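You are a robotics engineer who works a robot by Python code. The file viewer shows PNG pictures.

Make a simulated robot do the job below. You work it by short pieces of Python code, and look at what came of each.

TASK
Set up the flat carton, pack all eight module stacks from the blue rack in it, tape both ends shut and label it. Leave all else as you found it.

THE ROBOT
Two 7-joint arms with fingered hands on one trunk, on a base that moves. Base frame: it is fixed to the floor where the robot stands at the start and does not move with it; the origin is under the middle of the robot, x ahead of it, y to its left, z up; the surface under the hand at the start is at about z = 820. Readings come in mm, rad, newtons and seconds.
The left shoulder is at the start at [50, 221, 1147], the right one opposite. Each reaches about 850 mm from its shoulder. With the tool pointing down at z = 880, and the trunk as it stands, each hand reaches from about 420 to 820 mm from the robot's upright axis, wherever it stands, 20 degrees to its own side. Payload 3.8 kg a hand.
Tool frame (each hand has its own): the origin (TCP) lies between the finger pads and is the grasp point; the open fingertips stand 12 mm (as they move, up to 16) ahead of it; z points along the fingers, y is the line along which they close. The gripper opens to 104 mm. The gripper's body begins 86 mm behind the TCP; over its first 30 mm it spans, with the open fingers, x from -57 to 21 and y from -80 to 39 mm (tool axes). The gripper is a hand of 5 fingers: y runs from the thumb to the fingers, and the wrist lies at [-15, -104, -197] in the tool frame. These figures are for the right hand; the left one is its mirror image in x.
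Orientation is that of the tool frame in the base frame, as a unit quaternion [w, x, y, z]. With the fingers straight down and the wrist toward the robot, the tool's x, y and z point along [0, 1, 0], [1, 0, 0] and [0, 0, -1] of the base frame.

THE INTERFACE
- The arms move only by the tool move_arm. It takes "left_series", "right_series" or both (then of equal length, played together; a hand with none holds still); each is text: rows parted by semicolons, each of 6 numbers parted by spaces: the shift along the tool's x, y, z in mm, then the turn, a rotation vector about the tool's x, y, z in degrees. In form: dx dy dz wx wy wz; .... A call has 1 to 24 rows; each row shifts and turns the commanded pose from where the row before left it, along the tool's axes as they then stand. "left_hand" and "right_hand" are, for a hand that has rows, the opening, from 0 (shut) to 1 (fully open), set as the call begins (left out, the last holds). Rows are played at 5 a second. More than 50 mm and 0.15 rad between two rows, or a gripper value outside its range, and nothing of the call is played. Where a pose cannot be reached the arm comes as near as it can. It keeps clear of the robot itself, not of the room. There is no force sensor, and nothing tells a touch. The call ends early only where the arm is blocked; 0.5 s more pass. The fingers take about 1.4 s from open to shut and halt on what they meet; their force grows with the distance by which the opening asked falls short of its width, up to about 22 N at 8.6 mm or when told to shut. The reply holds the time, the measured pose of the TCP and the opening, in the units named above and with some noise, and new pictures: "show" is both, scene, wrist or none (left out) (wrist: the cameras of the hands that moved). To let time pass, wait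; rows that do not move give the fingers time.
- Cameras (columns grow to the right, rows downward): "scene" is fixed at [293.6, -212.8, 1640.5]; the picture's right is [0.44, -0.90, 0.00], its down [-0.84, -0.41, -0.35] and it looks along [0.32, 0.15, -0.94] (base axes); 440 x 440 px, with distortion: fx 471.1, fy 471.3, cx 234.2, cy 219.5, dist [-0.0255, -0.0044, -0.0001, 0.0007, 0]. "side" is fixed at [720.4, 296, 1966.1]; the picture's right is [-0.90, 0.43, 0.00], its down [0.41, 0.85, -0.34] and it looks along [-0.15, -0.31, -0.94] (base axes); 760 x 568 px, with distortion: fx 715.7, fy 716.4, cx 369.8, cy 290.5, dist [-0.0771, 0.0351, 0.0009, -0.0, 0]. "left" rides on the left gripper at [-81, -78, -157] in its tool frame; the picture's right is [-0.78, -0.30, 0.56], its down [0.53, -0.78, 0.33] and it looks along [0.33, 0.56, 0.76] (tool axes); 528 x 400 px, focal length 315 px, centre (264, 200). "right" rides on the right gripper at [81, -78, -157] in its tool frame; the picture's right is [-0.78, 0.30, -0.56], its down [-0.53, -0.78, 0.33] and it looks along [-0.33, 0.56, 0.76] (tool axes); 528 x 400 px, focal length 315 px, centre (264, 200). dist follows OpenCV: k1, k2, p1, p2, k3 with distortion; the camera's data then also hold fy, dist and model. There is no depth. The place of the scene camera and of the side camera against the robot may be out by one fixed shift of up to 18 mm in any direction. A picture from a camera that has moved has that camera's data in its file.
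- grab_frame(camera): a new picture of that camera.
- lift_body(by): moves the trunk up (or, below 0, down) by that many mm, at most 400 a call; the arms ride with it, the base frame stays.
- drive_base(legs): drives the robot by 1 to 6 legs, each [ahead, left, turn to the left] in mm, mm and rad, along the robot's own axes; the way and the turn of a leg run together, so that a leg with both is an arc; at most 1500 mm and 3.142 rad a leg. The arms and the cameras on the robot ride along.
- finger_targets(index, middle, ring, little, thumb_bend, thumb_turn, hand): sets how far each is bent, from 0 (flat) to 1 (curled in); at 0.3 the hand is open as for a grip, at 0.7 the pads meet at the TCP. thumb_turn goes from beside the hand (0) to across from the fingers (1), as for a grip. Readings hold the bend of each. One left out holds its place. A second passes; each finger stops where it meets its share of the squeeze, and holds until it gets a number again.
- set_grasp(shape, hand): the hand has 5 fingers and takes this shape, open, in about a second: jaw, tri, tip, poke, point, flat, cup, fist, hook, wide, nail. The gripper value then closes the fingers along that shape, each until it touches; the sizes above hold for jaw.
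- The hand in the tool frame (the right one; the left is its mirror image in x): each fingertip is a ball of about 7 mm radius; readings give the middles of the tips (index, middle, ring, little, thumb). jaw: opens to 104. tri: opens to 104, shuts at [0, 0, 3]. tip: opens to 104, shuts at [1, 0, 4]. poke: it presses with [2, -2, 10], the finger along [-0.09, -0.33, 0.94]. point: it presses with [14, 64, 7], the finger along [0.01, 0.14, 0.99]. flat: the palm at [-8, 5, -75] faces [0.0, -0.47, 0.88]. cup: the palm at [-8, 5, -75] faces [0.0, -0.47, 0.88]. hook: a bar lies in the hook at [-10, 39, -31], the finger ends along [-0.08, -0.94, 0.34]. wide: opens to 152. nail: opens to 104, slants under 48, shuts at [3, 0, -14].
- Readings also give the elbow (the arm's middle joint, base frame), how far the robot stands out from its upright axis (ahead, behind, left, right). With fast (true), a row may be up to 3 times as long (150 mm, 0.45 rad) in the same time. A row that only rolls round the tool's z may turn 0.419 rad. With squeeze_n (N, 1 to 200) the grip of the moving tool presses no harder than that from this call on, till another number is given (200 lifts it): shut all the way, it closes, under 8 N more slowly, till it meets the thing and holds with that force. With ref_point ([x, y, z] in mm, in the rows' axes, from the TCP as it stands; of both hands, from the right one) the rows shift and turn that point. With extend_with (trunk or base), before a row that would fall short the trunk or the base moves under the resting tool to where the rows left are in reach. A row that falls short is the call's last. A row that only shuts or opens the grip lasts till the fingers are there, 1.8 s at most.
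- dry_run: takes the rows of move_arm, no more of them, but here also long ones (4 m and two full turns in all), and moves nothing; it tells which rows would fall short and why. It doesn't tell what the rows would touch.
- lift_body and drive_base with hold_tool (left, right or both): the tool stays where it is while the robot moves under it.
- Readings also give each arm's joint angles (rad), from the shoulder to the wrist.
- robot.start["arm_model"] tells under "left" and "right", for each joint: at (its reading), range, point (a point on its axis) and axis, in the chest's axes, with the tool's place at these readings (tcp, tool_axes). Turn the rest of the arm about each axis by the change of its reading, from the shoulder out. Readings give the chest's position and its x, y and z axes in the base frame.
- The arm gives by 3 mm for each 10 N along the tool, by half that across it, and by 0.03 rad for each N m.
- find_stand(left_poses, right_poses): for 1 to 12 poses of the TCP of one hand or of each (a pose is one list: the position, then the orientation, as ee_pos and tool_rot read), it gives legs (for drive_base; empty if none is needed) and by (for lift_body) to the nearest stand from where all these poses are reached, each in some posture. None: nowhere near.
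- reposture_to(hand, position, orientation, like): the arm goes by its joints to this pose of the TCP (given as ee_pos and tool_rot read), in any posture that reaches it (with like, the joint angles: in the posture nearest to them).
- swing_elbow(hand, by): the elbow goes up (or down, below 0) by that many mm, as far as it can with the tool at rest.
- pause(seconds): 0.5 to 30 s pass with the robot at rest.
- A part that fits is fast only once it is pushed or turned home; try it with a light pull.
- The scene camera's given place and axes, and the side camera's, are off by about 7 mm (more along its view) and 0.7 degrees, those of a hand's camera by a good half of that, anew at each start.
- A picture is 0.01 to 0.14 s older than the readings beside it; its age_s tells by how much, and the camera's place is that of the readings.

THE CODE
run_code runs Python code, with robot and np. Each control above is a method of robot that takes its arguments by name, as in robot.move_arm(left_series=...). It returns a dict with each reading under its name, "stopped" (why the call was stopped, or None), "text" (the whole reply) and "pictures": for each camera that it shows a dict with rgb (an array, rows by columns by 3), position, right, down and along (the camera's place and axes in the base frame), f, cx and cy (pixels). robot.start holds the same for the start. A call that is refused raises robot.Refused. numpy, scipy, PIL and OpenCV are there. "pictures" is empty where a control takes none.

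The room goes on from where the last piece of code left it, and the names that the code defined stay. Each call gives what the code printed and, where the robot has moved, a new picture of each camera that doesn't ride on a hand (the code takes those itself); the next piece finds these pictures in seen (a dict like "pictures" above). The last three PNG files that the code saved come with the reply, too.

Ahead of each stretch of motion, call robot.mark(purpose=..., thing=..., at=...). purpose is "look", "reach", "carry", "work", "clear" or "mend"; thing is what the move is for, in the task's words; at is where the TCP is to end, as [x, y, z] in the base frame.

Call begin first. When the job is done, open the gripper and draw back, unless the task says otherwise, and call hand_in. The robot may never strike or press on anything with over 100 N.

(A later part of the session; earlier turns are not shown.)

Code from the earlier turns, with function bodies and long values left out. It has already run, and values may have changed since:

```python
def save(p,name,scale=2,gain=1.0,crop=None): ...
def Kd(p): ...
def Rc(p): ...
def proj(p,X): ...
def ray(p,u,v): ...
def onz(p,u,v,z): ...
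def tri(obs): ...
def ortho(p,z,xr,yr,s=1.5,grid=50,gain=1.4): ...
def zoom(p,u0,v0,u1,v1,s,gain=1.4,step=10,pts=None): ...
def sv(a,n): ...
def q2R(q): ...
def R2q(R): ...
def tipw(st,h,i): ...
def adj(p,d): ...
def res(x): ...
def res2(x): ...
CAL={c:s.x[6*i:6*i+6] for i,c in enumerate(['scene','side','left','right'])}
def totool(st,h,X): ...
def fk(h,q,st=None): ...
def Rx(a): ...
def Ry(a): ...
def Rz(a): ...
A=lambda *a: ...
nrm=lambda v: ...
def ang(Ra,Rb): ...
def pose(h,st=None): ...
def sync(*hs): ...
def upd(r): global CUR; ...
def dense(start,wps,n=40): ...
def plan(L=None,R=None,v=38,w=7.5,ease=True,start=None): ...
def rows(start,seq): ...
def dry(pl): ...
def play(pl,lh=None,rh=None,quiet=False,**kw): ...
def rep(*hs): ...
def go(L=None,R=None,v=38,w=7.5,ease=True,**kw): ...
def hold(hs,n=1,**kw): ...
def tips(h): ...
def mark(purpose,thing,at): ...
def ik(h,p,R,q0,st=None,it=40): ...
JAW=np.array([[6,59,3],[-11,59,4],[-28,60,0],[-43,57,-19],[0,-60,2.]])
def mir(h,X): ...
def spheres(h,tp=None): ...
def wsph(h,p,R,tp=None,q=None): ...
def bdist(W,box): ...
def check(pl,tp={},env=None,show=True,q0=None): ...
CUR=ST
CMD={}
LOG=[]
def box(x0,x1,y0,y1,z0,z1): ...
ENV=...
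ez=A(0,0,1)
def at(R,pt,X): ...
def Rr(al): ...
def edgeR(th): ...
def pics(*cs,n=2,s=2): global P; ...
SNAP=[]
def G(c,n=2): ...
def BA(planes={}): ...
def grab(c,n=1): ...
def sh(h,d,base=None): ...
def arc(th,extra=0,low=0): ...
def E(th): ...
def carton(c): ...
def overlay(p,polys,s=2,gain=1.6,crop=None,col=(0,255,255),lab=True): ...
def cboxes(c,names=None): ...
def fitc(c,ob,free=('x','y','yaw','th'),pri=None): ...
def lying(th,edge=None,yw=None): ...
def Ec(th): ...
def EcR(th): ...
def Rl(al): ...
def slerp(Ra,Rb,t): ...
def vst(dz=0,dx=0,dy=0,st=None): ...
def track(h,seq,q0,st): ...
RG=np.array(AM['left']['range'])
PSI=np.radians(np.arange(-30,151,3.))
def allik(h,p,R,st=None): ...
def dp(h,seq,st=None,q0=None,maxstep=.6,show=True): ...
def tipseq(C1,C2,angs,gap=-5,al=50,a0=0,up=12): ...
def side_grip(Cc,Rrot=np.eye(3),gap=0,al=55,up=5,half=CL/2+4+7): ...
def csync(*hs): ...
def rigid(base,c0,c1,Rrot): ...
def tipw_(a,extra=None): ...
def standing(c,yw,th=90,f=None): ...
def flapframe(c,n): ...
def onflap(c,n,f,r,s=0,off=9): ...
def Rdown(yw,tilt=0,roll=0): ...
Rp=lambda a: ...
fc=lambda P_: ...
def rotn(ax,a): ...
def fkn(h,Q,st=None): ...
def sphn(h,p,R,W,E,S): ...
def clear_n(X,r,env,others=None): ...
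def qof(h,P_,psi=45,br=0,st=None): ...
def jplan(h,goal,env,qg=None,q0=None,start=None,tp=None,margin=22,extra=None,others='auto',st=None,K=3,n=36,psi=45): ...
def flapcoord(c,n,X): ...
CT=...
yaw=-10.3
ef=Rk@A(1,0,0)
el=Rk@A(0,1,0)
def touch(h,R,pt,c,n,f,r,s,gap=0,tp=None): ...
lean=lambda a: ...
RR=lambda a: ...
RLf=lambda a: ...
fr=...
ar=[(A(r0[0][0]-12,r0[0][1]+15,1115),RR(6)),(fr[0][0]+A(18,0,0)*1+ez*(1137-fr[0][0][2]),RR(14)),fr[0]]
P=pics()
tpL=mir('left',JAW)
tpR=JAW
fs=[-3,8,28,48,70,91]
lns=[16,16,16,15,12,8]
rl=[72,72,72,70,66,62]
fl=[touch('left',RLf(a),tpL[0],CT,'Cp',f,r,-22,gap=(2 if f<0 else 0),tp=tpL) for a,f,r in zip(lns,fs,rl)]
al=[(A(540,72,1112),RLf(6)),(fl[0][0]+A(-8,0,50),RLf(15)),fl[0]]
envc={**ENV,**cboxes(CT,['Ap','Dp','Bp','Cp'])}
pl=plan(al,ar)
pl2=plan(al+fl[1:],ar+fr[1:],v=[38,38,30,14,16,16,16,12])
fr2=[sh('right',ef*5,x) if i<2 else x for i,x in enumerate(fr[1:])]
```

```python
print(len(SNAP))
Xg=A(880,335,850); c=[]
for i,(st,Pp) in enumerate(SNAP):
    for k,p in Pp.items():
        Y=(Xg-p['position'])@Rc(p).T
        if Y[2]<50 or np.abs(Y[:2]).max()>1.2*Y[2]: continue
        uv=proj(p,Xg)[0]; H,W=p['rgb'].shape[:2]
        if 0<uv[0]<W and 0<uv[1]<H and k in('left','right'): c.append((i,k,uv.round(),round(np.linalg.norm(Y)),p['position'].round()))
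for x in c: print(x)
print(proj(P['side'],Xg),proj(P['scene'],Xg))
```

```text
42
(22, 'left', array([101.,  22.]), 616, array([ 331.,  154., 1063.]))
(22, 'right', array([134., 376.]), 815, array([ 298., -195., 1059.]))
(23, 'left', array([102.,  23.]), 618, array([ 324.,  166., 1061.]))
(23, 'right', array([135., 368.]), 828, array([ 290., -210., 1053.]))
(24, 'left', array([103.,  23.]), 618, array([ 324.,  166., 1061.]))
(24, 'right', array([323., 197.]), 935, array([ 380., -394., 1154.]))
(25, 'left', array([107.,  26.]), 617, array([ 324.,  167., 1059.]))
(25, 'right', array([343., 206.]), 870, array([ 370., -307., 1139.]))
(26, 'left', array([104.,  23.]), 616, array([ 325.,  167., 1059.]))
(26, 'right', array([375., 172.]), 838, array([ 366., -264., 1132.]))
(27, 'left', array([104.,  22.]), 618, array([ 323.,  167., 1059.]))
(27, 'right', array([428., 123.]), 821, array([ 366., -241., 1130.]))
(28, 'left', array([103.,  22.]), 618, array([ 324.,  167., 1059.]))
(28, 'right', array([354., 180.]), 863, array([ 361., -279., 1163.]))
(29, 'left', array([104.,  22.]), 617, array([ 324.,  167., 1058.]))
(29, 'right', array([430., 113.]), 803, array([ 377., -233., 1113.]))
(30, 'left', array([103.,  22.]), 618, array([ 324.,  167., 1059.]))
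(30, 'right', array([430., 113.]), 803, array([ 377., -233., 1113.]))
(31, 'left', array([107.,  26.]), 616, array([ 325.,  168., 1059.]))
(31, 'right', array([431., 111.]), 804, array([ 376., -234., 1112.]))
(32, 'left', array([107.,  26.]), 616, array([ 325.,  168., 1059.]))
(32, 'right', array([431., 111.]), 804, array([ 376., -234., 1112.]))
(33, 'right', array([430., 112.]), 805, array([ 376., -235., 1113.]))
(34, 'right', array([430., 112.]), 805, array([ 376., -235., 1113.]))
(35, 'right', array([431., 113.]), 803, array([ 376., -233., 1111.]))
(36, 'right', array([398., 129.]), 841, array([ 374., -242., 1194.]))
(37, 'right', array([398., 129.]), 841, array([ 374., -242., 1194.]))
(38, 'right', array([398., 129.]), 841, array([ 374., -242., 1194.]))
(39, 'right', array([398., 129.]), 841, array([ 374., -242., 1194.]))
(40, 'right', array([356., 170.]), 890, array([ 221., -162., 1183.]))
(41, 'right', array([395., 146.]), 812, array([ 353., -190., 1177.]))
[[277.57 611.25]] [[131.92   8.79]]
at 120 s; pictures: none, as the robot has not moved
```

```python
p=SNAP[25][1]['left']; a=zoom(p,30,0,200,110,5,2.0)
p=SNAP[25][1]['right']; b=zoom(p,290,160,400,260,6,2.0)
p=SNAP[29][1]['right']; c=zoom(p,380,70,490,170,6,2.0)
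p=SNAP[0][1]['scene']; d=zoom(p,50,0,190,110,5,2.0)
def tile(ims,ncol):
    h=max(i.shape[0] for i in ims); w=max(i.shape[1] for i in ims); n=int(np.ceil(len(ims)/ncol))
    o=np.zeros((h*n,w*ncol,3),np.uint8)
    for k,i in enumerate(ims): o[k//ncol*h:k//ncol*h+i.shape[0],k%ncol*w:k%ncol*w+i.shape[1]]=i
    return o
sv(tile([a,b,d,c],2),'a.png')
```

```text
at 120 s; pictures: a.png
```

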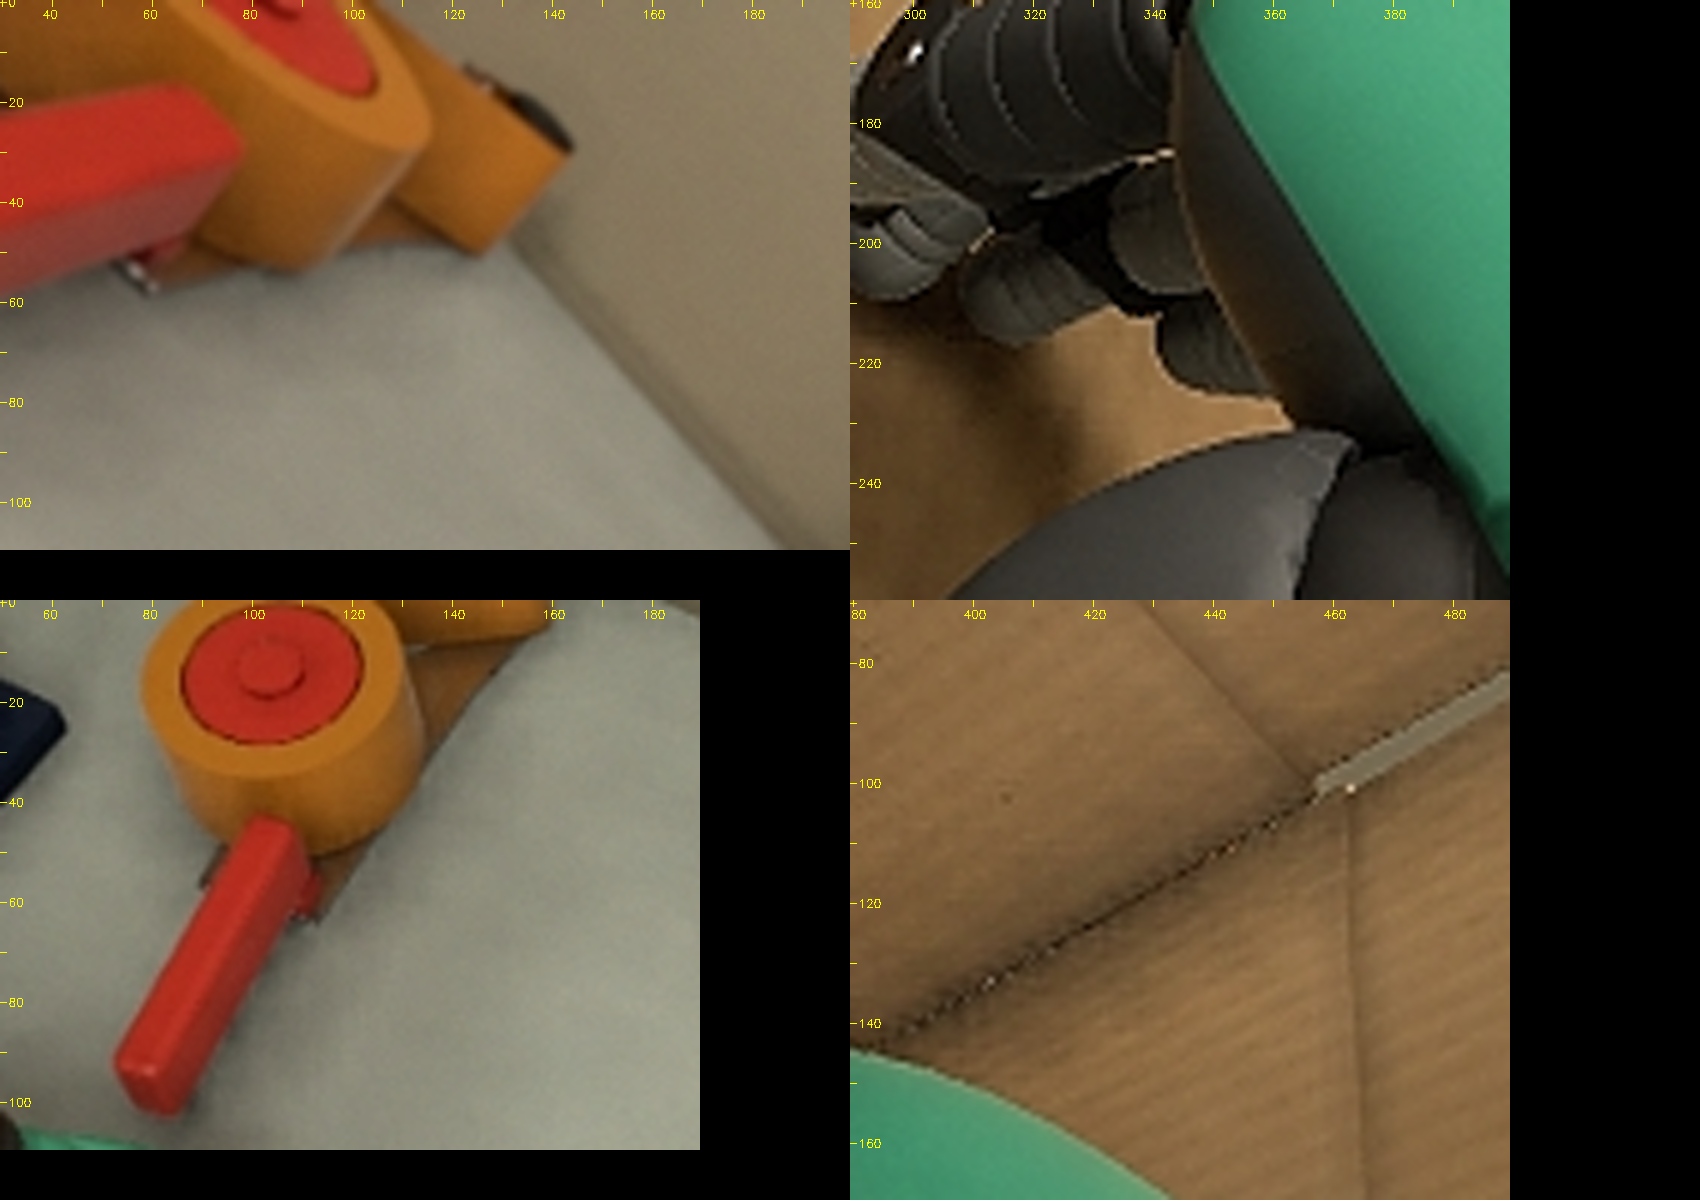

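```python
import warnings; warnings.simplefilter('ignore')
print(RG)
for L in LOG[:1]+[robot.start]: print(L['chest position'],L['chest axes'])
def Rpick(skew=0,pitch=15,hy=3.7):
    return Rz(hy)@Ry(-pitch)@Rdown(90-skew,0)
print(Rpick(0,20)[:,2])
for sk,pt in ((0,0),(0,15),(15,0),(15,15),(20,10)):
    R=Rpick(sk,pt); p=A(740,319,842)
    print(sk,pt,robot.find_stand(left_poses=[list(p)+list(R2q(R))])['text'][:300].replace('\n',' | '))
    for dz,dx in ((-100,28),(-200,65),(-100,108),(0,120)):
        Q,M,El=allik('left',p,R,vst(dz,dx)); print('   ',dz,dx,[(round(M[:,b].max(),2),int(np.degrees(PSI[M[:,b].argmax()])),Q[M[:,b].argmax(),b].round(2).tolist()) for b in (0,1)])
```

```text
[[-1.15  2.97]
 [-0.4   2.57]
 [-2.57  2.57]
 [ 0.03  2.51]
 [-2.86  2.86]
 [-2.01  2.01]
 [-3.    3.  ]]
[12.2, 0.4, 1152.1] [[0.99, 0.0, -0.1411], [0.0, 1.0, 0.0], [0.1411, 0.0, 0.99]]
[12.2, 0.4, 1152.1] [[0.99, 0.0, -0.1411], [0.0, 1.0, 0.0], [0.1411, 0.0, 0.99]]
[ 0.34  0.02 -0.94]
0 0 legs: [[150.0, 0.0, 0.0]] | by: -200.0
    -100 28 [(np.float64(-0.94), -29, [1.41, -0.04, 0.52, 0.19, -1.17, -1.54, 1.6]), (np.float64(-0.94), -29, [1.41, -0.04, 0.52, 0.19, 1.98, 1.54, -1.54])]
    -200 65 [(np.float64(-0.48), -29, [1.55, -0.04, 0.53, 0.19, -1.18, -1.65, 1.52]), (np.float64(-0.48), -29, [1.55, -0.04, 0.53, 0.19, 1.96, 1.65, -1.63])]
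    -100 108 [(np.float64(0.11), -29, [1.17, -0.16, 0.5, 0.56, -1.16, -1.57, 1.5]), (np.float64(0.11), -29, [1.17, -0.16, 0.5, 0.56, 1.98, 1.57, -1.64])]
    0 120 [(np.float64(-0.3), -29, [1.22, -0.04, 0.52, 0.19, -1.16, -1.39, 1.71]), (np.float64(-0.3), -29, [1.22, -0.04, 0.52, 0.19, 1.98, 1.39, -1.43])]
0 15 legs: [[150.0, 0.0, 0.0]] | by: -100.0
    -100 28 [(np.float64(-0.46), -29, [1.38, -0.04, 0.52, 0.19, -1.19, -1.31, 1.79]), (np.float64(-0.46), -29, [1.38, -0.04, 0.52, 0.19, 1.95, 1.31, -1.36])]
    -200 65 [(np.float64(0.35), 84, [1.52, 0.4, -1.45, 0.8, 0.77, -1.65, 2.08]), (np.float64(0.35), 84, [1.52, 0.4, -1.45, 0.8, -2.38, 1.65, -1.06])]
    -100 108 [(np.float64(0.57), 111, [1.61, 0.5, -1.99, 1.06, 1.11, -1.44, 2.41]), (np.float64(0.57), 111, [1.61, 0.5, -1.99, 1.06, -2.03, 1.44, -0.73])]
    0 120 [(np.float64(0.45), 9, [0.75, 0.06, -0.15, 0.9, -0.54, -1.47, 1.83]), (np.float64(0.45), 93, [1.25, 0.46, -1.63, 0.9, -2.38, 1.41, -0.75])]
15 0 legs: [[150.0, 0.0, 0.0]] | by: -200.0
    -100 28 [(np.float64(-0.67), -29, [1.4, -0.03, 0.52, 0.19, -1.15, -1.37, 1.39]), (np.float64(-0.67), -29, [1.4, -0.03, 0.52, 0.19, 1.99, 1.37, -1.75])]
    -200 65 [(np.float64(0.0), -29, [1.38, -0.12, 0.51, 0.45, -1.14, -1.52, 1.23]), (np.float64(0.0), -29, [1.38, -0.12, 0.51, 0.45, 2.0, 1.52, -1.91])]
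    -100 108 [(np.float64(0.44), 90, [1.42, 0.47, -1.57, 0.89, 0.86, -1.56, 1.86]), (np.float64(0.44), 90, [1.42, 0.47, -1.57, 0.89, -2.28, 1.56, -1.28])]
    0 120 [(np.float64(0.26), -21, [0.9, -0.13, 0.34, 0.71, -0.97, -1.34, 1.35]), (np.float64(0.26), -21, [0.9, -0.13, 0.34, 0.71, 2.17, 1.34, -1.79])]
15 15 legs: [[75.0, 0.0, 0.0]] | by: -200.0
    -100 28 [(np.float64(-0.04), -29, [1.21, -0.11, 0.51, 0.41, -1.19, -1.15, 1.54]), (np.float64(-0.04), -29, [1.21, -0.11, 0.51, 0.41, 1.95, 1.15, -1.61])]
    -200 65 [(np.float64(0.58), 108, [1.74, 0.51, -1.93, 1.03, 1.06, -1.42, 2.07]), (np.float64(0.58), 108, [1.74, 0.51, -1.93, 1.03, -2.08, 1.42, -1.07])]
    -100 108 [(np.float64(0.61), 105, [1.56, 0.62, -1.89, 1.23, 0.89, -1.4, 2.27]), (np.float64(0.61), 105, [1.56, 0.62, -1.89, 1.23, -2.25, 1.4, -0.87])]
    0 120 [(np.float64(0.63), 84, [1.12, 0.56, -1.45, 1.08, 0.5, -1.37, 2.2]), (np.float64(0.57), 111, [1.42, 0.52, -2.0, 1.08, -2.28, 1.23, -0.75])]
20 10 legs: [[75.0, 0.0, 0.0]] | by: -200.0
    -100 28 [(np.float64(-0.28), -29, [1.37, -0.03, 0.52, 0.19, -1.18, -1.15, 1.44]), (np.float64(-0.28), -29, [1.37, -0.03, 0.52, 0.19, 1.96, 1.15, -1.7])]
    -200 65 [(np.float64(0.52), 99, [1.66, 0.51, -1.75, 0.97, 0.97, -1.47, 1.87]), (np.float64(0.52), 99, [1.66, 0.51, -1.75, 0.97, -2.18, 1.47, -1.27])]
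    -100 108 [(np.float64(0.63), 105, [1.57, 0.61, -1.89, 1.19, 0.93, -1.38, 2.11]), (np.float64(0.63), 105, [1.57, 0.61, -1.89, 1.19, -2.21, 1.38, -1.03])]
    0 120 [(np.float64(0.59), 24, [0.69, 0.22, -0.36, 1.04, -0.31, -1.41, 1.58]), (np.float64(0.59), 108, [1.39, 0.52, -1.94, 1.04, -2.27, 1.23, -0.93])]
at 123 s; pictures: scene, side
```

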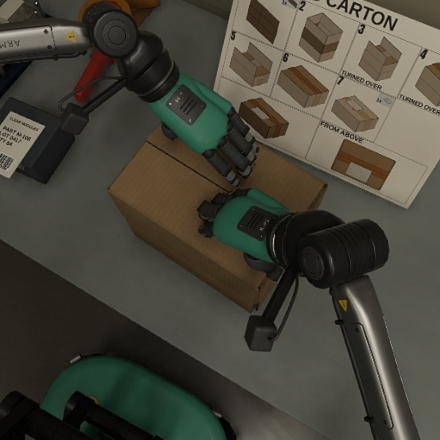

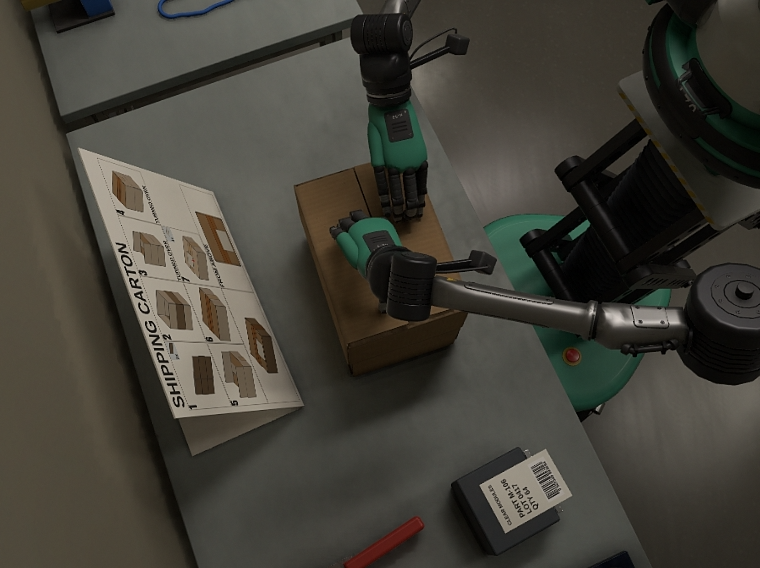

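```python
def Rgun(phi,ef_=None,el_=None):
    f=ef if ef_ is None else ef_; l=el if el_ is None else el_
    gz=-f; gx=-(np.cos(np.radians(phi))*l+np.sin(np.radians(phi))*ez); return np.array([gx,np.cross(gz,gx),gz]).T
def stroke(top,Rrel,Lr=205,c=None):
    c=A(CT['t'][0],CT['t'][1],top); out=[]
    for s,z,phi in ((-145,-50,100),(-145,0,97),(-130,12,88),(-60,12,82),(20,12,78),(100,12,70),(135,12,62),(145,-5,50),(145,-50,35),(145,-50,20)):
        Rg=Rgun(phi); X=c+el*s+ez*z; out.append((X-Rg[:,0]*Lr,Rg@Rrel))
    return out
Rrel=Ry(-15)@Rdown(75,0)
for top,opts in ((1016,((0,0,0),(0,-80,0),(0,-80,-80),(-100,-50,0),(100,-80,0))),(926,((0,0,0),(-100,30,0),(0,-80,0),(-100,-50,0)))):
  for o in opts:
    q,m=dp('left',stroke(top,Rrel),vst(*o),show=False); print(top,o,m.round(2),q[0].round(2),q[4].round(2),q[-1].round(2))
```

```text
1016 (0, 0, 0) [0.29 0.26 0.32 0.47 0.41 0.47 0.57 0.71 0.71 0.56] [ 1.06 -0.11 -1.06  1.69  0.34 -1.22 -1.16] [ 0.66  0.21 -0.32  2.11  0.84 -1.23 -1.55] [ 0.27  0.34  0.23  1.3   2.31 -1.14 -2.42]
1016 (0, -80, 0) [0.29 0.28 0.35 0.5  0.62 0.74 0.81 0.81 0.58 0.37] [ 1.19 -0.12 -1.04  1.4   0.5  -1.02 -1.26] [ 0.84  0.22 -0.37  1.78  0.95 -1.09 -1.67] [ 0.63  0.36  0.08  0.82  2.35 -1.21 -2.56]
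1016 (0, -80, -80) [ 0.32  0.32  0.37  0.5   0.64  0.76  0.79  0.75  0.44 -0.28] [ 0.89 -0.08 -0.73  1.66  0.41 -1.2  -1.57] [ 0.76  0.24 -0.14  1.8   1.06 -1.24 -1.84] [ 1.03  0.48 -0.04  0.19  2.38 -1.48 -2.65]
1016 (-100, -50, 0) [0.29 0.27 0.36 0.55 0.7  0.75 0.82 0.88 0.82 0.64] [ 1.45 -0.11 -1.04  1.45  0.67 -1.16 -1.16] [ 1.1   0.3  -0.43  1.81  1.02 -1.19 -1.44] [ 0.47  0.39  0.17  1.32  2.22 -1.01 -2.21]
1016 (100, -80, 0) [ 0.36  0.44  0.65  0.78  0.74  0.78  0.85  0.85  0.34 -0.48] [ 1.7  -0.04 -1.89  1.37  0.55 -0.56 -0.38] [ 1.69  0.77 -1.82  1.77  0.34 -0.09 -0.19] [ 0.94  0.38 -1.41  0.19  0.65  1.45  0.11]
926 (0, 0, 0) [0.29 0.27 0.32 0.45 0.41 0.49 0.62 0.72 0.44 0.33] [ 0.78 -0.11 -1.06  1.67  0.15 -1.08 -1.25] [ 0.4   0.16 -0.29  2.1   0.81 -1.09 -1.77] [ 0.35  0.32  0.17  0.92  2.38 -1.32 -2.67]
926 (-100, 30, 0) [0.29 0.26 0.33 0.37 0.3  0.35 0.45 0.58 0.74 0.57] [ 1.08 -0.11 -1.09  1.78  0.33 -1.3  -1.09] [ 0.64  0.2  -0.31  2.21  0.81 -1.29 -1.49] [ 0.16  0.32  0.28  1.46  2.29 -1.12 -2.35]
926 (0, -80, 0) [ 0.28  0.28  0.35  0.49  0.61  0.72  0.77  0.59  0.3  -0.42] [ 0.97 -0.12 -1.04  1.38  0.33 -0.9  -1.31] [ 0.63  0.21 -0.36  1.77  0.95 -0.96 -1.84] [ 0.91  0.33 -0.03  0.19  2.41 -1.45 -2.84]
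926 (-100, -50, 0) [0.29 0.28 0.35 0.5  0.61 0.68 0.78 0.83 0.67 0.54] [ 1.17 -0.11 -1.04  1.52  0.45 -1.11 -1.21] [ 0.8   0.23 -0.35  1.9   0.92 -1.15 -1.6 ] [ 0.47  0.36  0.14  1.07  2.32 -1.15 -2.46]
at 123 s; pictures: none, as the robot has not moved
```

```python
print(CAL.keys())
def vcam(h,p,R):
    c=P[h]; p0,R0=pose(h,SNAP[-1][0]); T=R@R0.T; d=dict(c)
    d['position']=p+T@(c['position']-p0)
    for k in ('right','down','along'): d[k]=T@np.array(c[k])
    return d
GP=np.array([(640,313,863),(735,319,863),(827,365,872),(827,419,872),(945,318,872),(928,345,872)],float)
for pos,sk,pt in (((660,319,1090),15,15),((660,319,1090),35,20),((660,300,1090),50,25),((690,315,890),15,15),((680,315,950),30,20)):
    R=Rpick(sk,pt); v=vcam('left',np.array(pos,float),R); print(pos,sk,pt,v['position'].round(),proj(v,GP).round().tolist())
    st=CUR if pos[2]>1000 else vst(-200,65)
    print('   ',qof('left',(np.array(pos,float),R),70,0,st))
```

```text
dict_keys(['scene', 'side', 'left', 'right'])
(660, 319, 1090) 15 15 [ 684.  221. 1263.] [[324.0, 343.0], [387.0, 294.0], [423.0, 219.0], [393.0, 192.0], [539.0, 189.0], [505.0, 183.0]]
    (array([ 1.5 ,  0.59, -1.31,  1.15,  0.64, -1.7 ,  1.89]), np.float64(0.3041728734739897))
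(660, 319, 1090) 35 20 [ 634.  203. 1251.] [[332.0, 377.0], [377.0, 306.0], [386.0, 229.0], [352.0, 213.0], [467.0, 181.0], [440.0, 183.0]]
    (array([ 1.28,  0.73, -1.08,  1.43,  0.42, -1.55,  1.65]), np.float64(0.4576141545155423))
(660, 300, 1090) 50 25 [ 593.  179. 1235.] [[330.0, 399.0], [360.0, 317.0], [353.0, 245.0], [320.0, 237.0], [413.0, 192.0], [391.0, 197.0]]
    (array([ 1.18,  0.8 , -1.04,  1.59,  0.33, -1.38,  1.53]), np.float64(0.6250407059799568))
(690, 315, 890) 15 15 [ 714.  217. 1063.] [[221.0, 318.0], [330.0, 234.0], [394.0, 117.0], [351.0, 87.0], [591.0, 50.0], [530.0, 50.0]]
    (array([ 1.64,  0.71, -1.56,  1.37,  0.84, -1.71,  2.05]), np.float64(0.2998140547372641))
(680, 315, 950) 30 20 [ 664.  202. 1115.] [[268.0, 349.0], [343.0, 261.0], [368.0, 166.0], [328.0, 148.0], [486.0, 108.0], [448.0, 111.0]]
    (array([ 1.56,  0.85, -1.34,  1.61,  0.67, -1.7 ,  1.82]), np.float64(0.3119080440924835))
at 123 s; pictures: none, as the robot has not moved
```

```python
CT['f']={'Ap':90,'Dp':100,'Bp':48,'Cp':48}
envc={**ENV,**cboxes(CT,['Bp','Cp','A','B','C','D'])}
Lw=[(CMD['left'][0]+A(4,4,55),RLf(10)),(A(570,60,1125),lean(10)@Rdown(yaw-70,5))]
Rw=[(CMD['right'][0]+A(-4,-4,55),RR(3)),(A(440,-230,1135),Rdown(55,15))]
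LOOK=(A(660,310,1110),Rpick(35,20)); qL,m=qof('left',LOOK,70,0); print(qL,m)
pl=plan(Lw,Rw,v=[22,38]); qs=check(pl,dict(left=tpL,right=tpR),envc); print(dry(pl))
def jsim(h,q0,q1,env,tp=None,extra=None,st=None):
    Q=np.linspace(q0,q1,25); p,R,W,E=fkn(h,Q,st); S,_=spheres(h,tp)
    if extra is not None: S=np.vstack([S,extra])
    X,r=sphn(h,p,R,W,E,S); print('path',p[::4].round().tolist()); print('clear',clear_n(X,r,env)[::2].round())
jsim('left',qs['left'][-1],qL,envc)
for yw in (-10,10,30):
    R=Rdown(yw,40); H=at(R,A(-11,82,-8),A(540,-35,1023)); Q,M,El=allik('right',*H,vst(0,-80))
    print(yw,H[0].round(),[(round(M[i,b],2),Q[i,b].round(2).tolist()) for i in (20,) for b in (0,1)])
```

```text
[ 1.32  0.71 -1.08  1.43  0.43 -1.59  1.63] 0.4185305339926284
left 8 rows, ik err 0.1 q [ 2.02  0.62 -2.02  1.39 -0.64  0.79  2.08] {'C': (31, 'tip', 0), 'Cp': (-11, 'thumb', 0), 'Bp': (35, 'finger', 0), 'A': (31, 'ttip', 0)}
right 8 rows, ik err 0.2 q [ 0.68  1.41 -0.45  2.05 -1.22  0.97  2.67] {'Cp': (24, 'finger', 0), 'D': (18, 'ttip', 0), 'B': (30, 'tip', 0), 'Bp': (-8, 'finger', 0)}
hand-hand 25 at row 0
every row is in reach
path [[570.0, 60.0, 1125.0], [625.0, 5.0, 1189.0], [684.0, 15.0, 1252.0], [732.0, 80.0, 1277.0], [751.0, 171.0, 1252.0], [728.0, 255.0, 1186.0], [660.0, 310.0, 1110.0]]
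clear [ 50.  54.  86. 122. 155. 180. 185. 182. 183. 187. 189. 192. 196.]
-10 [485. -14. 964.] [(np.float64(0.49), [0.37, 0.09, -0.79, 1.69, -0.85, -1.13, 1.13]), (np.float64(0.49), [0.37, 0.09, -0.79, 1.69, 2.29, 1.13, -2.01])]
10 [481. -34. 964.] [(np.float64(0.65), [0.26, 0.27, -0.62, 1.86, -0.45, -0.73, 0.79]), (np.float64(0.17), [0.26, 0.27, -0.62, 1.86, 2.69, 0.73, -2.35])]
30 [485. -54. 964.] [(np.float64(0.69), [0.24, 0.37, -0.43, 1.83, 0.48, -0.49, -0.05]), (np.float64(-0.09), [0.24, 0.37, -0.43, 1.83, -2.66, 0.49, 3.1])]
at 125 s; pictures: scene, side
```

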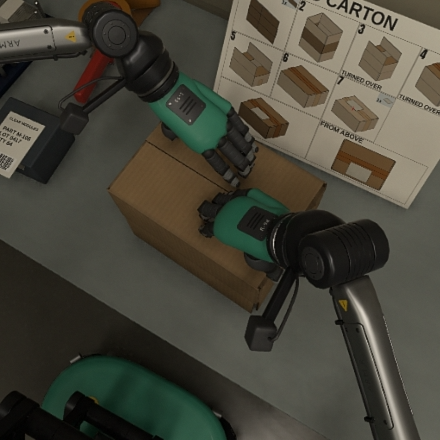

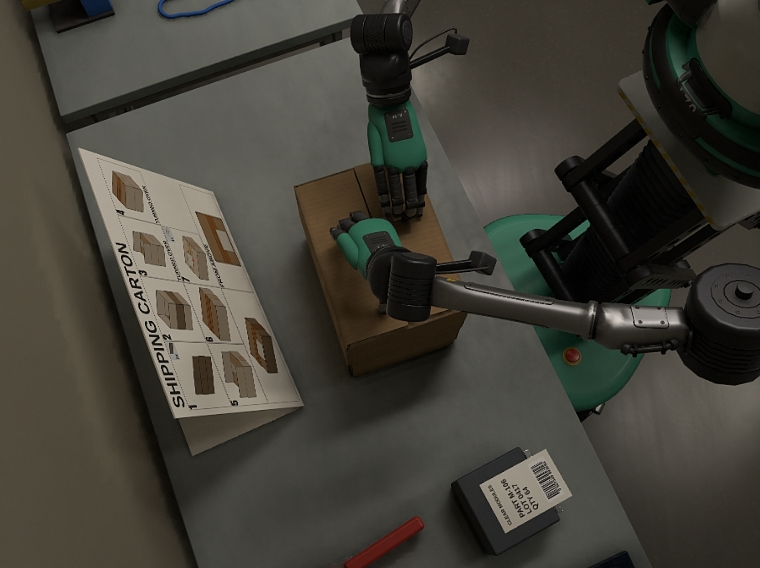

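```python
Lw=[(CMD['left'][0]+A(3,2,55),RLf(10)),(A(590,110,1115),lean(15)@Rdown(yaw-85,15))]
Rw=[(CMD['right'][0]+A(-3,-2,55),RR(3)),(A(435,-305,1120),Rdown(68,10))]
pl=plan(Lw,Rw,v=[22,38]); qs=check(pl,dict(left=tpL,right=tpR),envc)
qL,m=qof('left',LOOK,90,0); print(qL,m); jsim('left',qs['left'][-1],qL,envc)
mark('clear','long flaps of the carton',Lw[-1][0])
r=play(pl)
pics()
```

```text
left 9 rows, ik err 0.3 q [ 1.83  0.66 -1.9   1.12 -0.41  1.09  1.49] {'C': (32, 'tip', 0), 'Cp': (-11, 'thumb', 0), 'Bp': (35, 'finger', 0), 'A': (32, 'ttip', 0)}
right 9 rows, ik err 0.2 q [ 0.65  1.36 -0.37  1.79 -1.07  1.31  2.26] {'Cp': (24, 'finger', 0), 'D': (18, 'ttip', 0), 'B': (31, 'tip', 0), 'Bp': (-8, 'finger', 0)}
hand-hand 24 at row 0
[ 1.65  0.77 -1.57  1.43  0.72 -1.47  1.82] 0.541781235359533
path [[590.0, 110.0, 1115.0], [656.0, 81.0, 1164.0], [714.0, 97.0, 1205.0], [753.0, 148.0, 1220.0], [760.0, 212.0, 1201.0], [729.0, 271.0, 1157.0], [660.0, 310.0, 1110.0]]
clear [ 45.  92. 108. 130. 154. 166. 170. 176. 187. 200. 198. 197. 196.]
left t=127.7 pos [ 588.5  108.7 1115.7] err [-1.5 -1.3  0.7] rot err [-0.06 -0.1  -0.07] w 103.0 bend [0.31, 0.3, 0.3, 0.31, 0.3, 0.97] q [ 1.81  0.67 -1.84  1.14 -0.46  1.1   1.52]
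right t=127.7 pos [ 436.8 -306.9 1120.3] err [ 1.8 -1.9  0.3] rot err [ 0.43  0.11 -0.1 ] w 96.1 bend [0.31, 0.3, 0.3, 0.3, 0.35, 0.97] q [ 0.74  1.39 -0.48  1.78 -1.02  1.28  2.24]
at 129 s; pictures: scene, side
```

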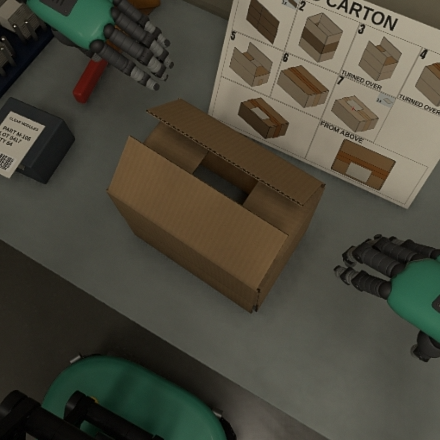

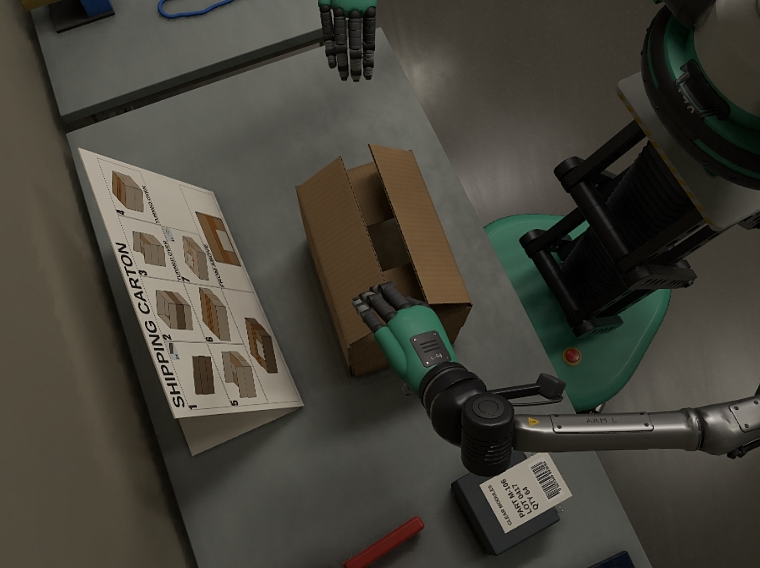

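```python
def repost(h,P_,q):
    r=upd(robot.reposture_to(hand=h,position=[float(x) for x in P_[0]],orientation=[float(x) for x in R2q(P_[1])],like=[float(x) for x in q]))
    if r['stopped']: print('STOPPED',r['stopped'])
    CMD[h]=P_; csync(h); rep(h); return r
mark('reach','tape gun',LOOK[0])
r=repost('left',LOOK,qL)
pics(); P1=P
save(P['left'],'left.png',3,1.6)
```

```text
left t=133.1 pos [ 660.9  310.1 1108.7] err [ 1.31 -0.05 -0.87] rot err [-0.22 -0.2  -0.1 ] w 103.0 bend [0.31, 0.3, 0.3, 0.31, 0.3, 0.97] q [ 1.69  0.77 -1.63  1.44  0.75 -1.45  1.84]
at 135 s; pictures: scene, side, left.png
```

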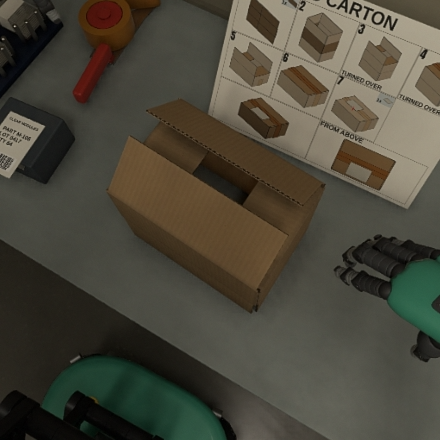

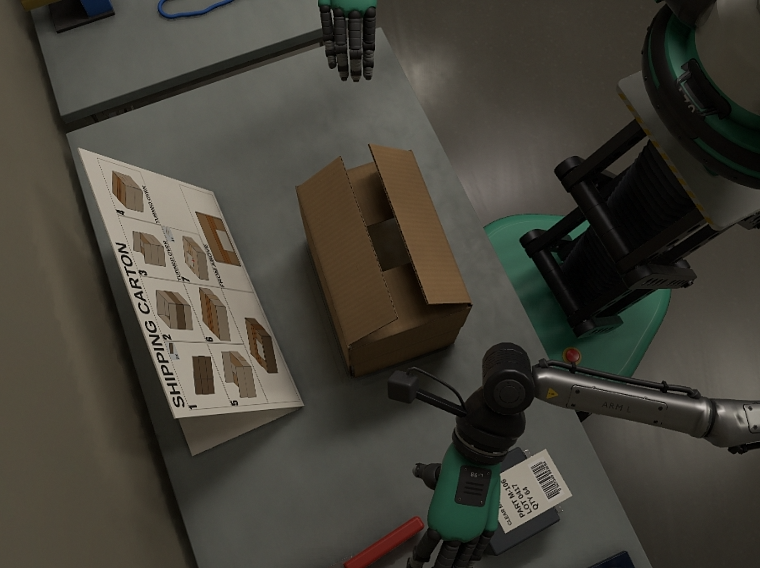

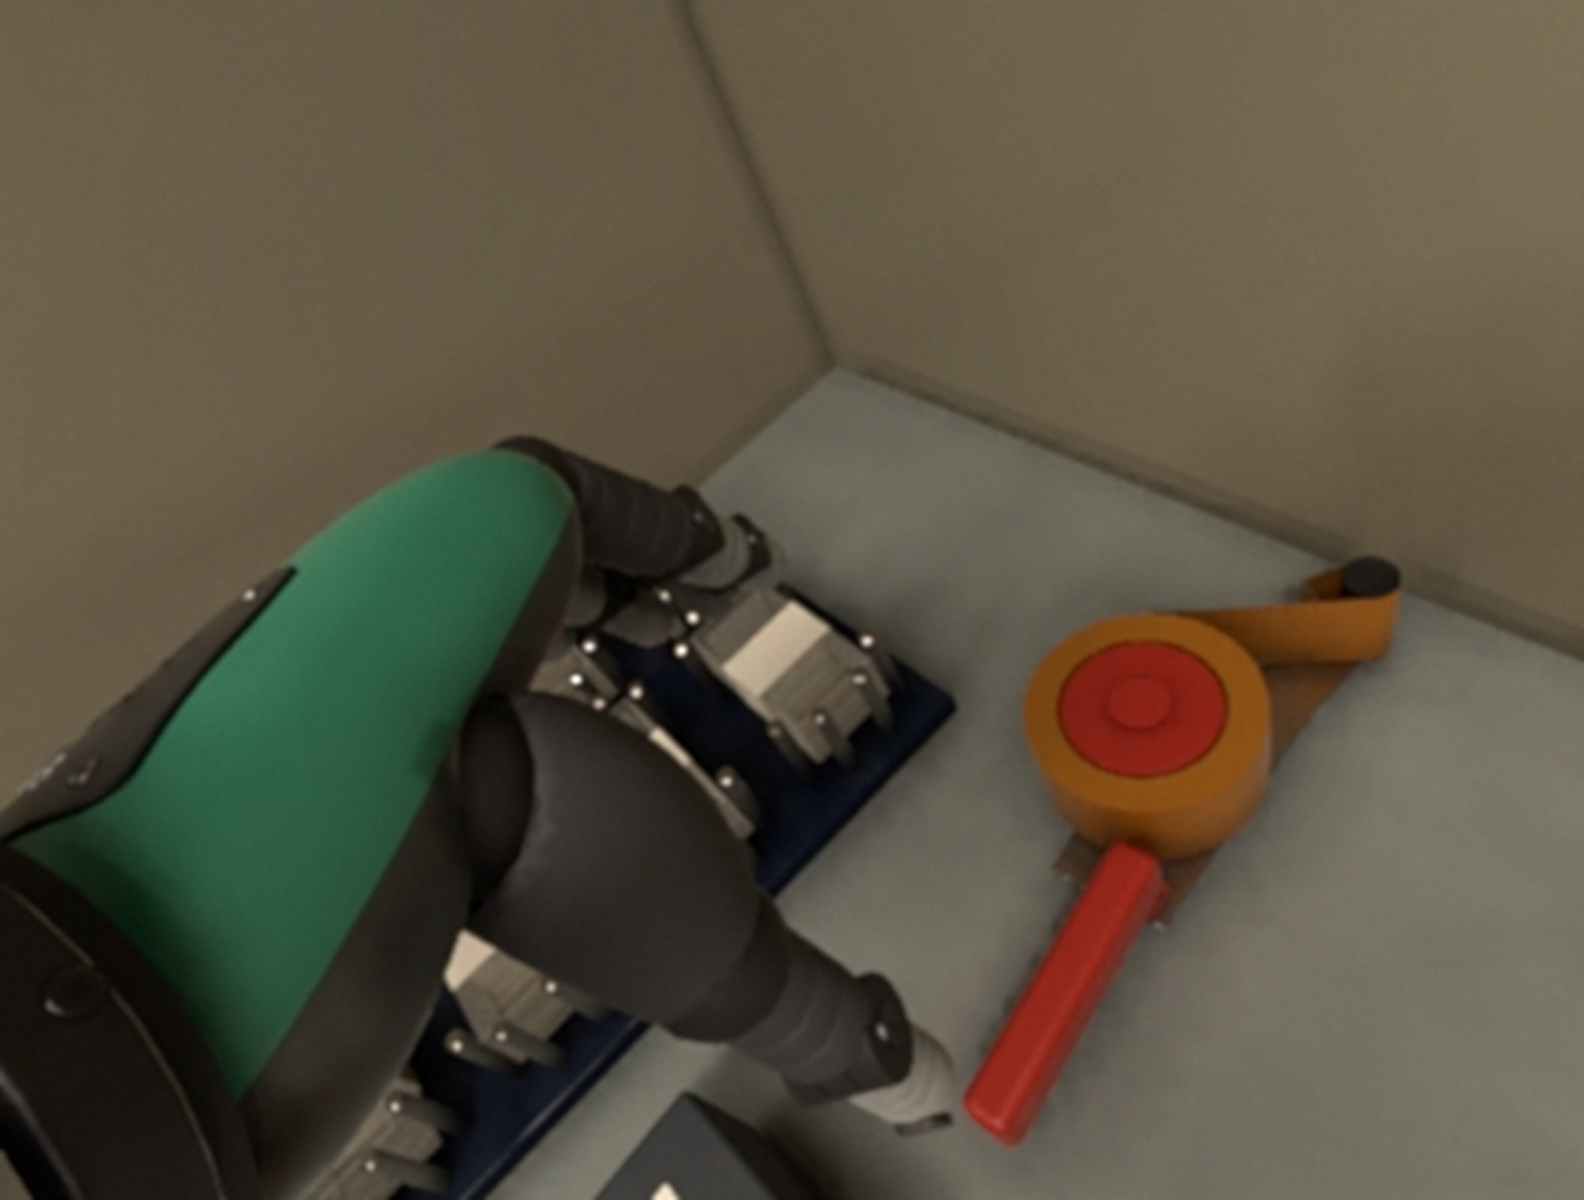

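```python
pA=G('left',8); stA=CUR
a=zoom(pA,400,165,490,245,11,2.0)
b=ortho(pA,872,(620,980),(250,440),2.5,50,1.8)
sv(tile([a,b],2),'a.png')
```

```text
at 138 s; pictures: a.png
```

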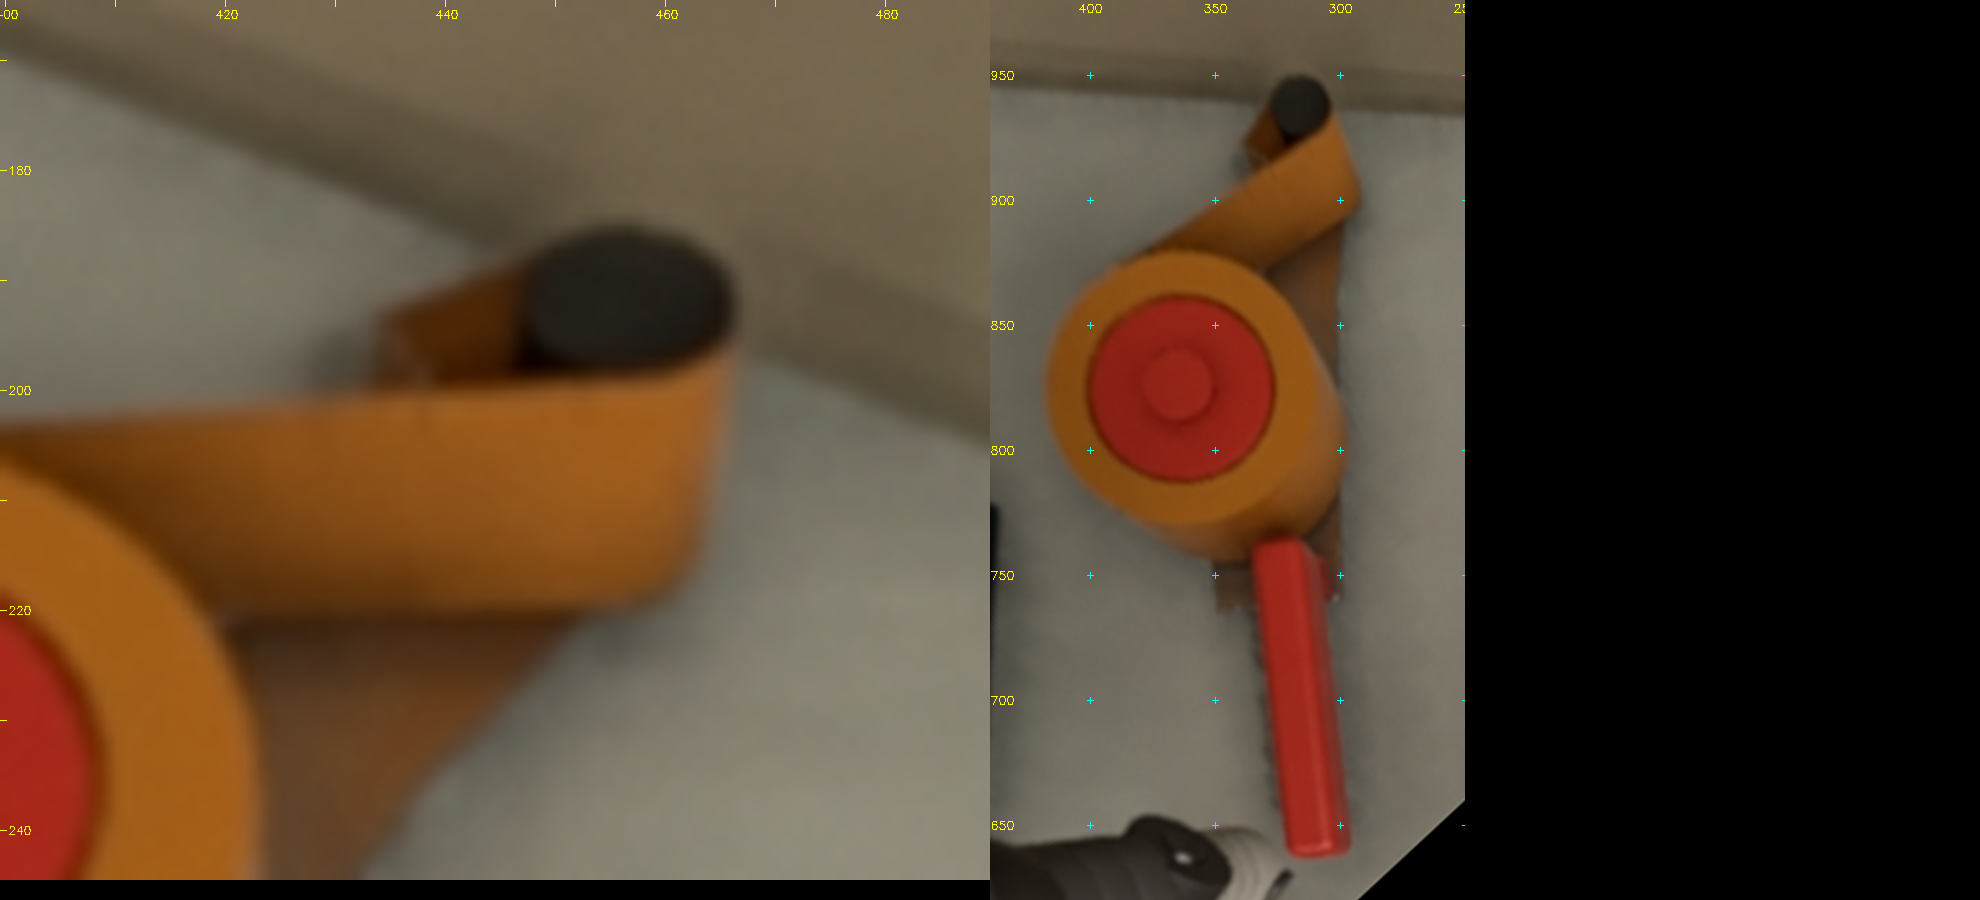

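```python
def lift(by,**kw):
    r=upd(robot.lift_body(by=by,**kw)); print(r['stopped'],[l for l in r['text'].split('\n') if not any(l.startswith(x) for x in ('time_s','left_','right_','left joints allow','right joints allow'))])
    csync(); rep(); return r
mark('reach','tape gun',LOOK[0]+A(0,0,-200))
r=lift(-200)
pics(); pB=G('left',6); stB=CUR
save(pB,'left.png',3,1.6)
```

```text
None ['trunk travel left (down, up): [-125.0, 331.0]', 'robot x, y, heading: [1.7, 0.3, -0.001]', 'stands out: [704.0, 316.0, 480.0, 569.0]', 'chest position: [50.0, 0.7, 1043.1]', 'chest axes: [[0.9597, 0.0001, -0.2811], [0.0, 1.0, 0.0002], [0.2811, -0.0002, 0.9597]]']
csync left [   0.    0. -200.] 0.0
csync right [   0.27   -0.33 -200.27] 0.09
left t=141.5 pos [659.3 309.3 913.3] err [-0.29 -0.85  3.73] rot err [0.02 0.07 0.31] w 103.0 bend [0.31, 0.3, 0.3, 0.31, 0.3, 0.97] q [ 1.27  0.72 -0.69  1.76  0.26 -1.83  1.49]
right t=141.5 pos [ 435.9 -305.6  921.1] err [ 0.63 -0.27  1.37] rot err [ 0.09 -0.25  0.04] w 96.1 bend [0.31, 0.3, 0.3, 0.3, 0.35, 0.97] q [ 0.73  1.93 -0.45  2.02 -0.52  1.02  1.97]
at 145 s; pictures: scene, side, left.png
```

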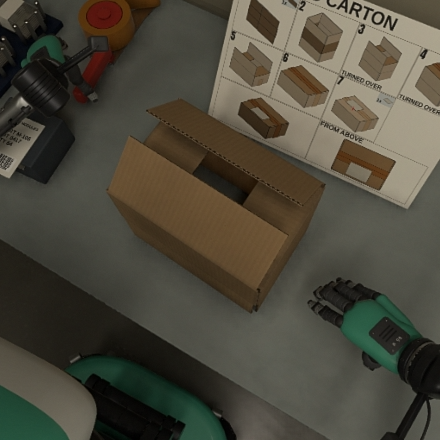

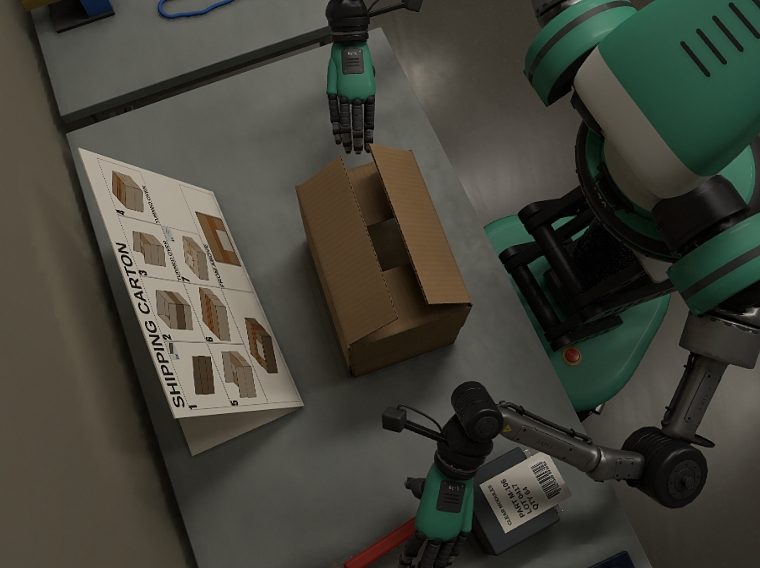

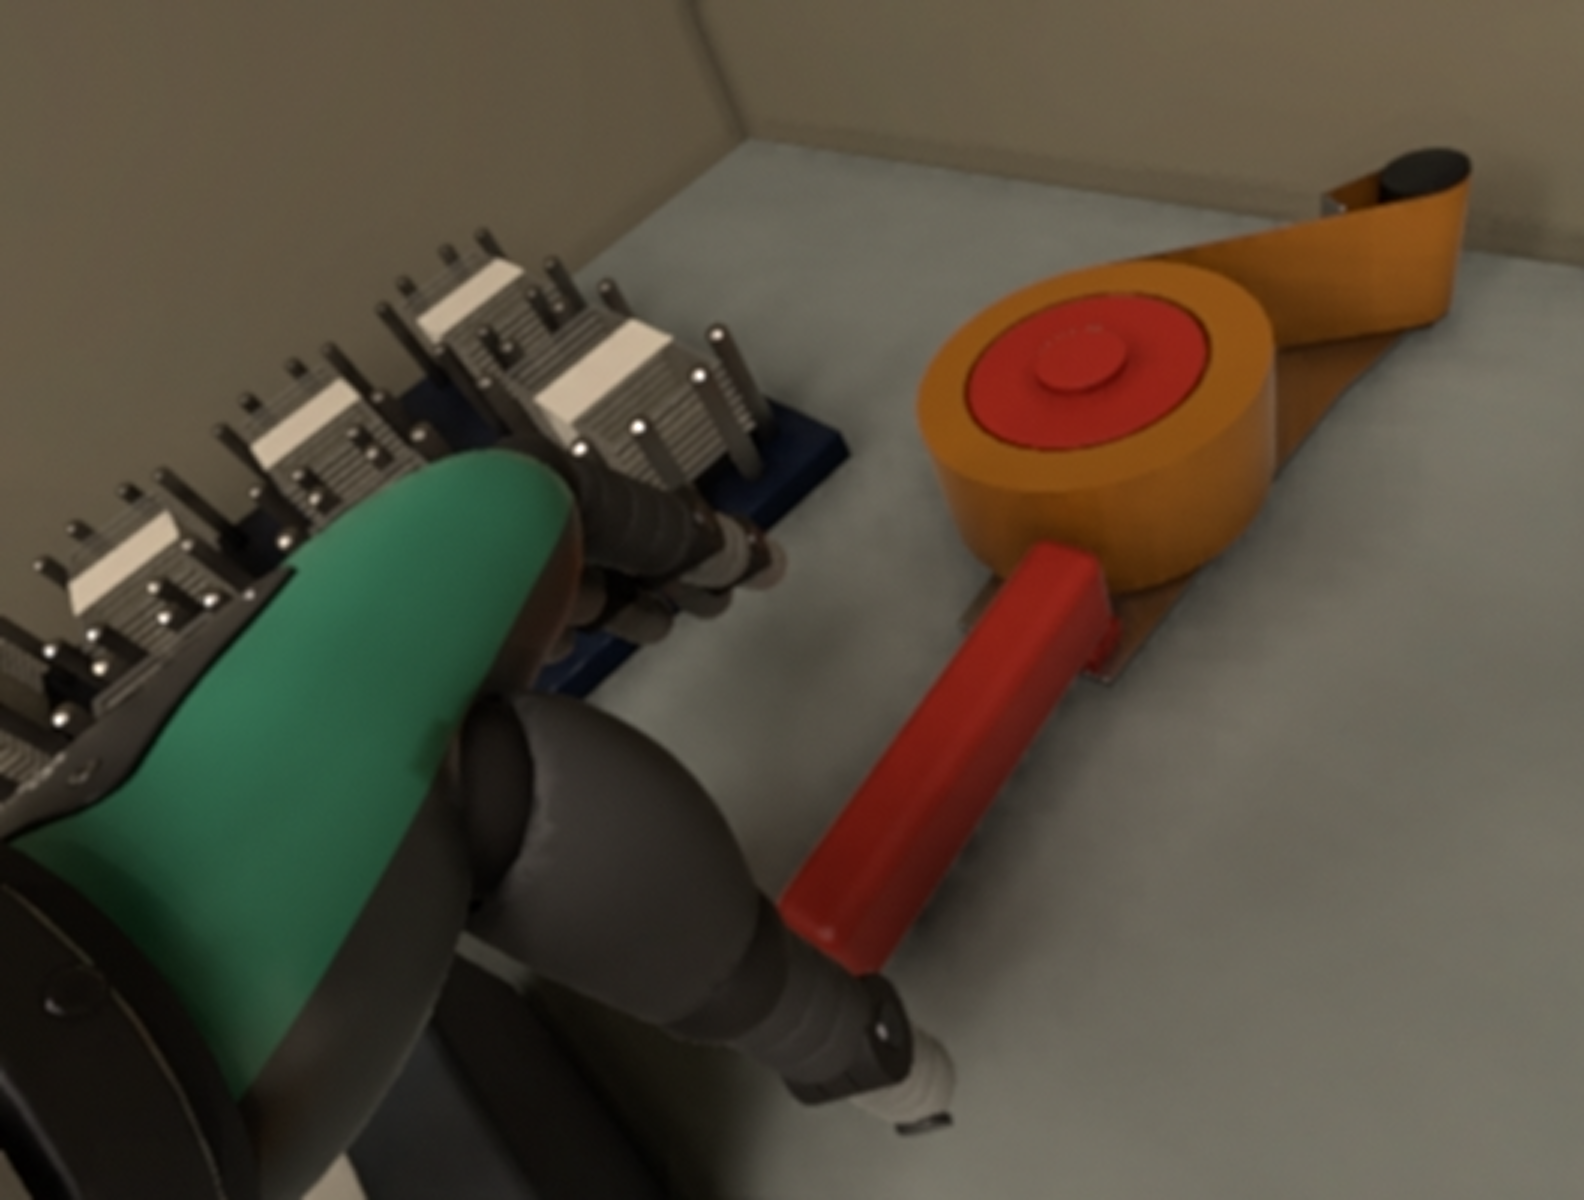

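```python
a=zoom(pB,425,40,505,125,10,2.0); b=zoom(pB,250,165,390,335,5,2.0); c=zoom(pA,310,270,400,390,7,2.0)
sv(np.hstack([a[:840],b[:840],c[:840]]),'a.png')
a=zoom(pB,295,75,435,210,6,2.0); b=zoom(pA,330,195,435,295,8,2.0)
sv(tile([a,b],2),'b.png')
```

```text
at 145 s; pictures: b.png
```

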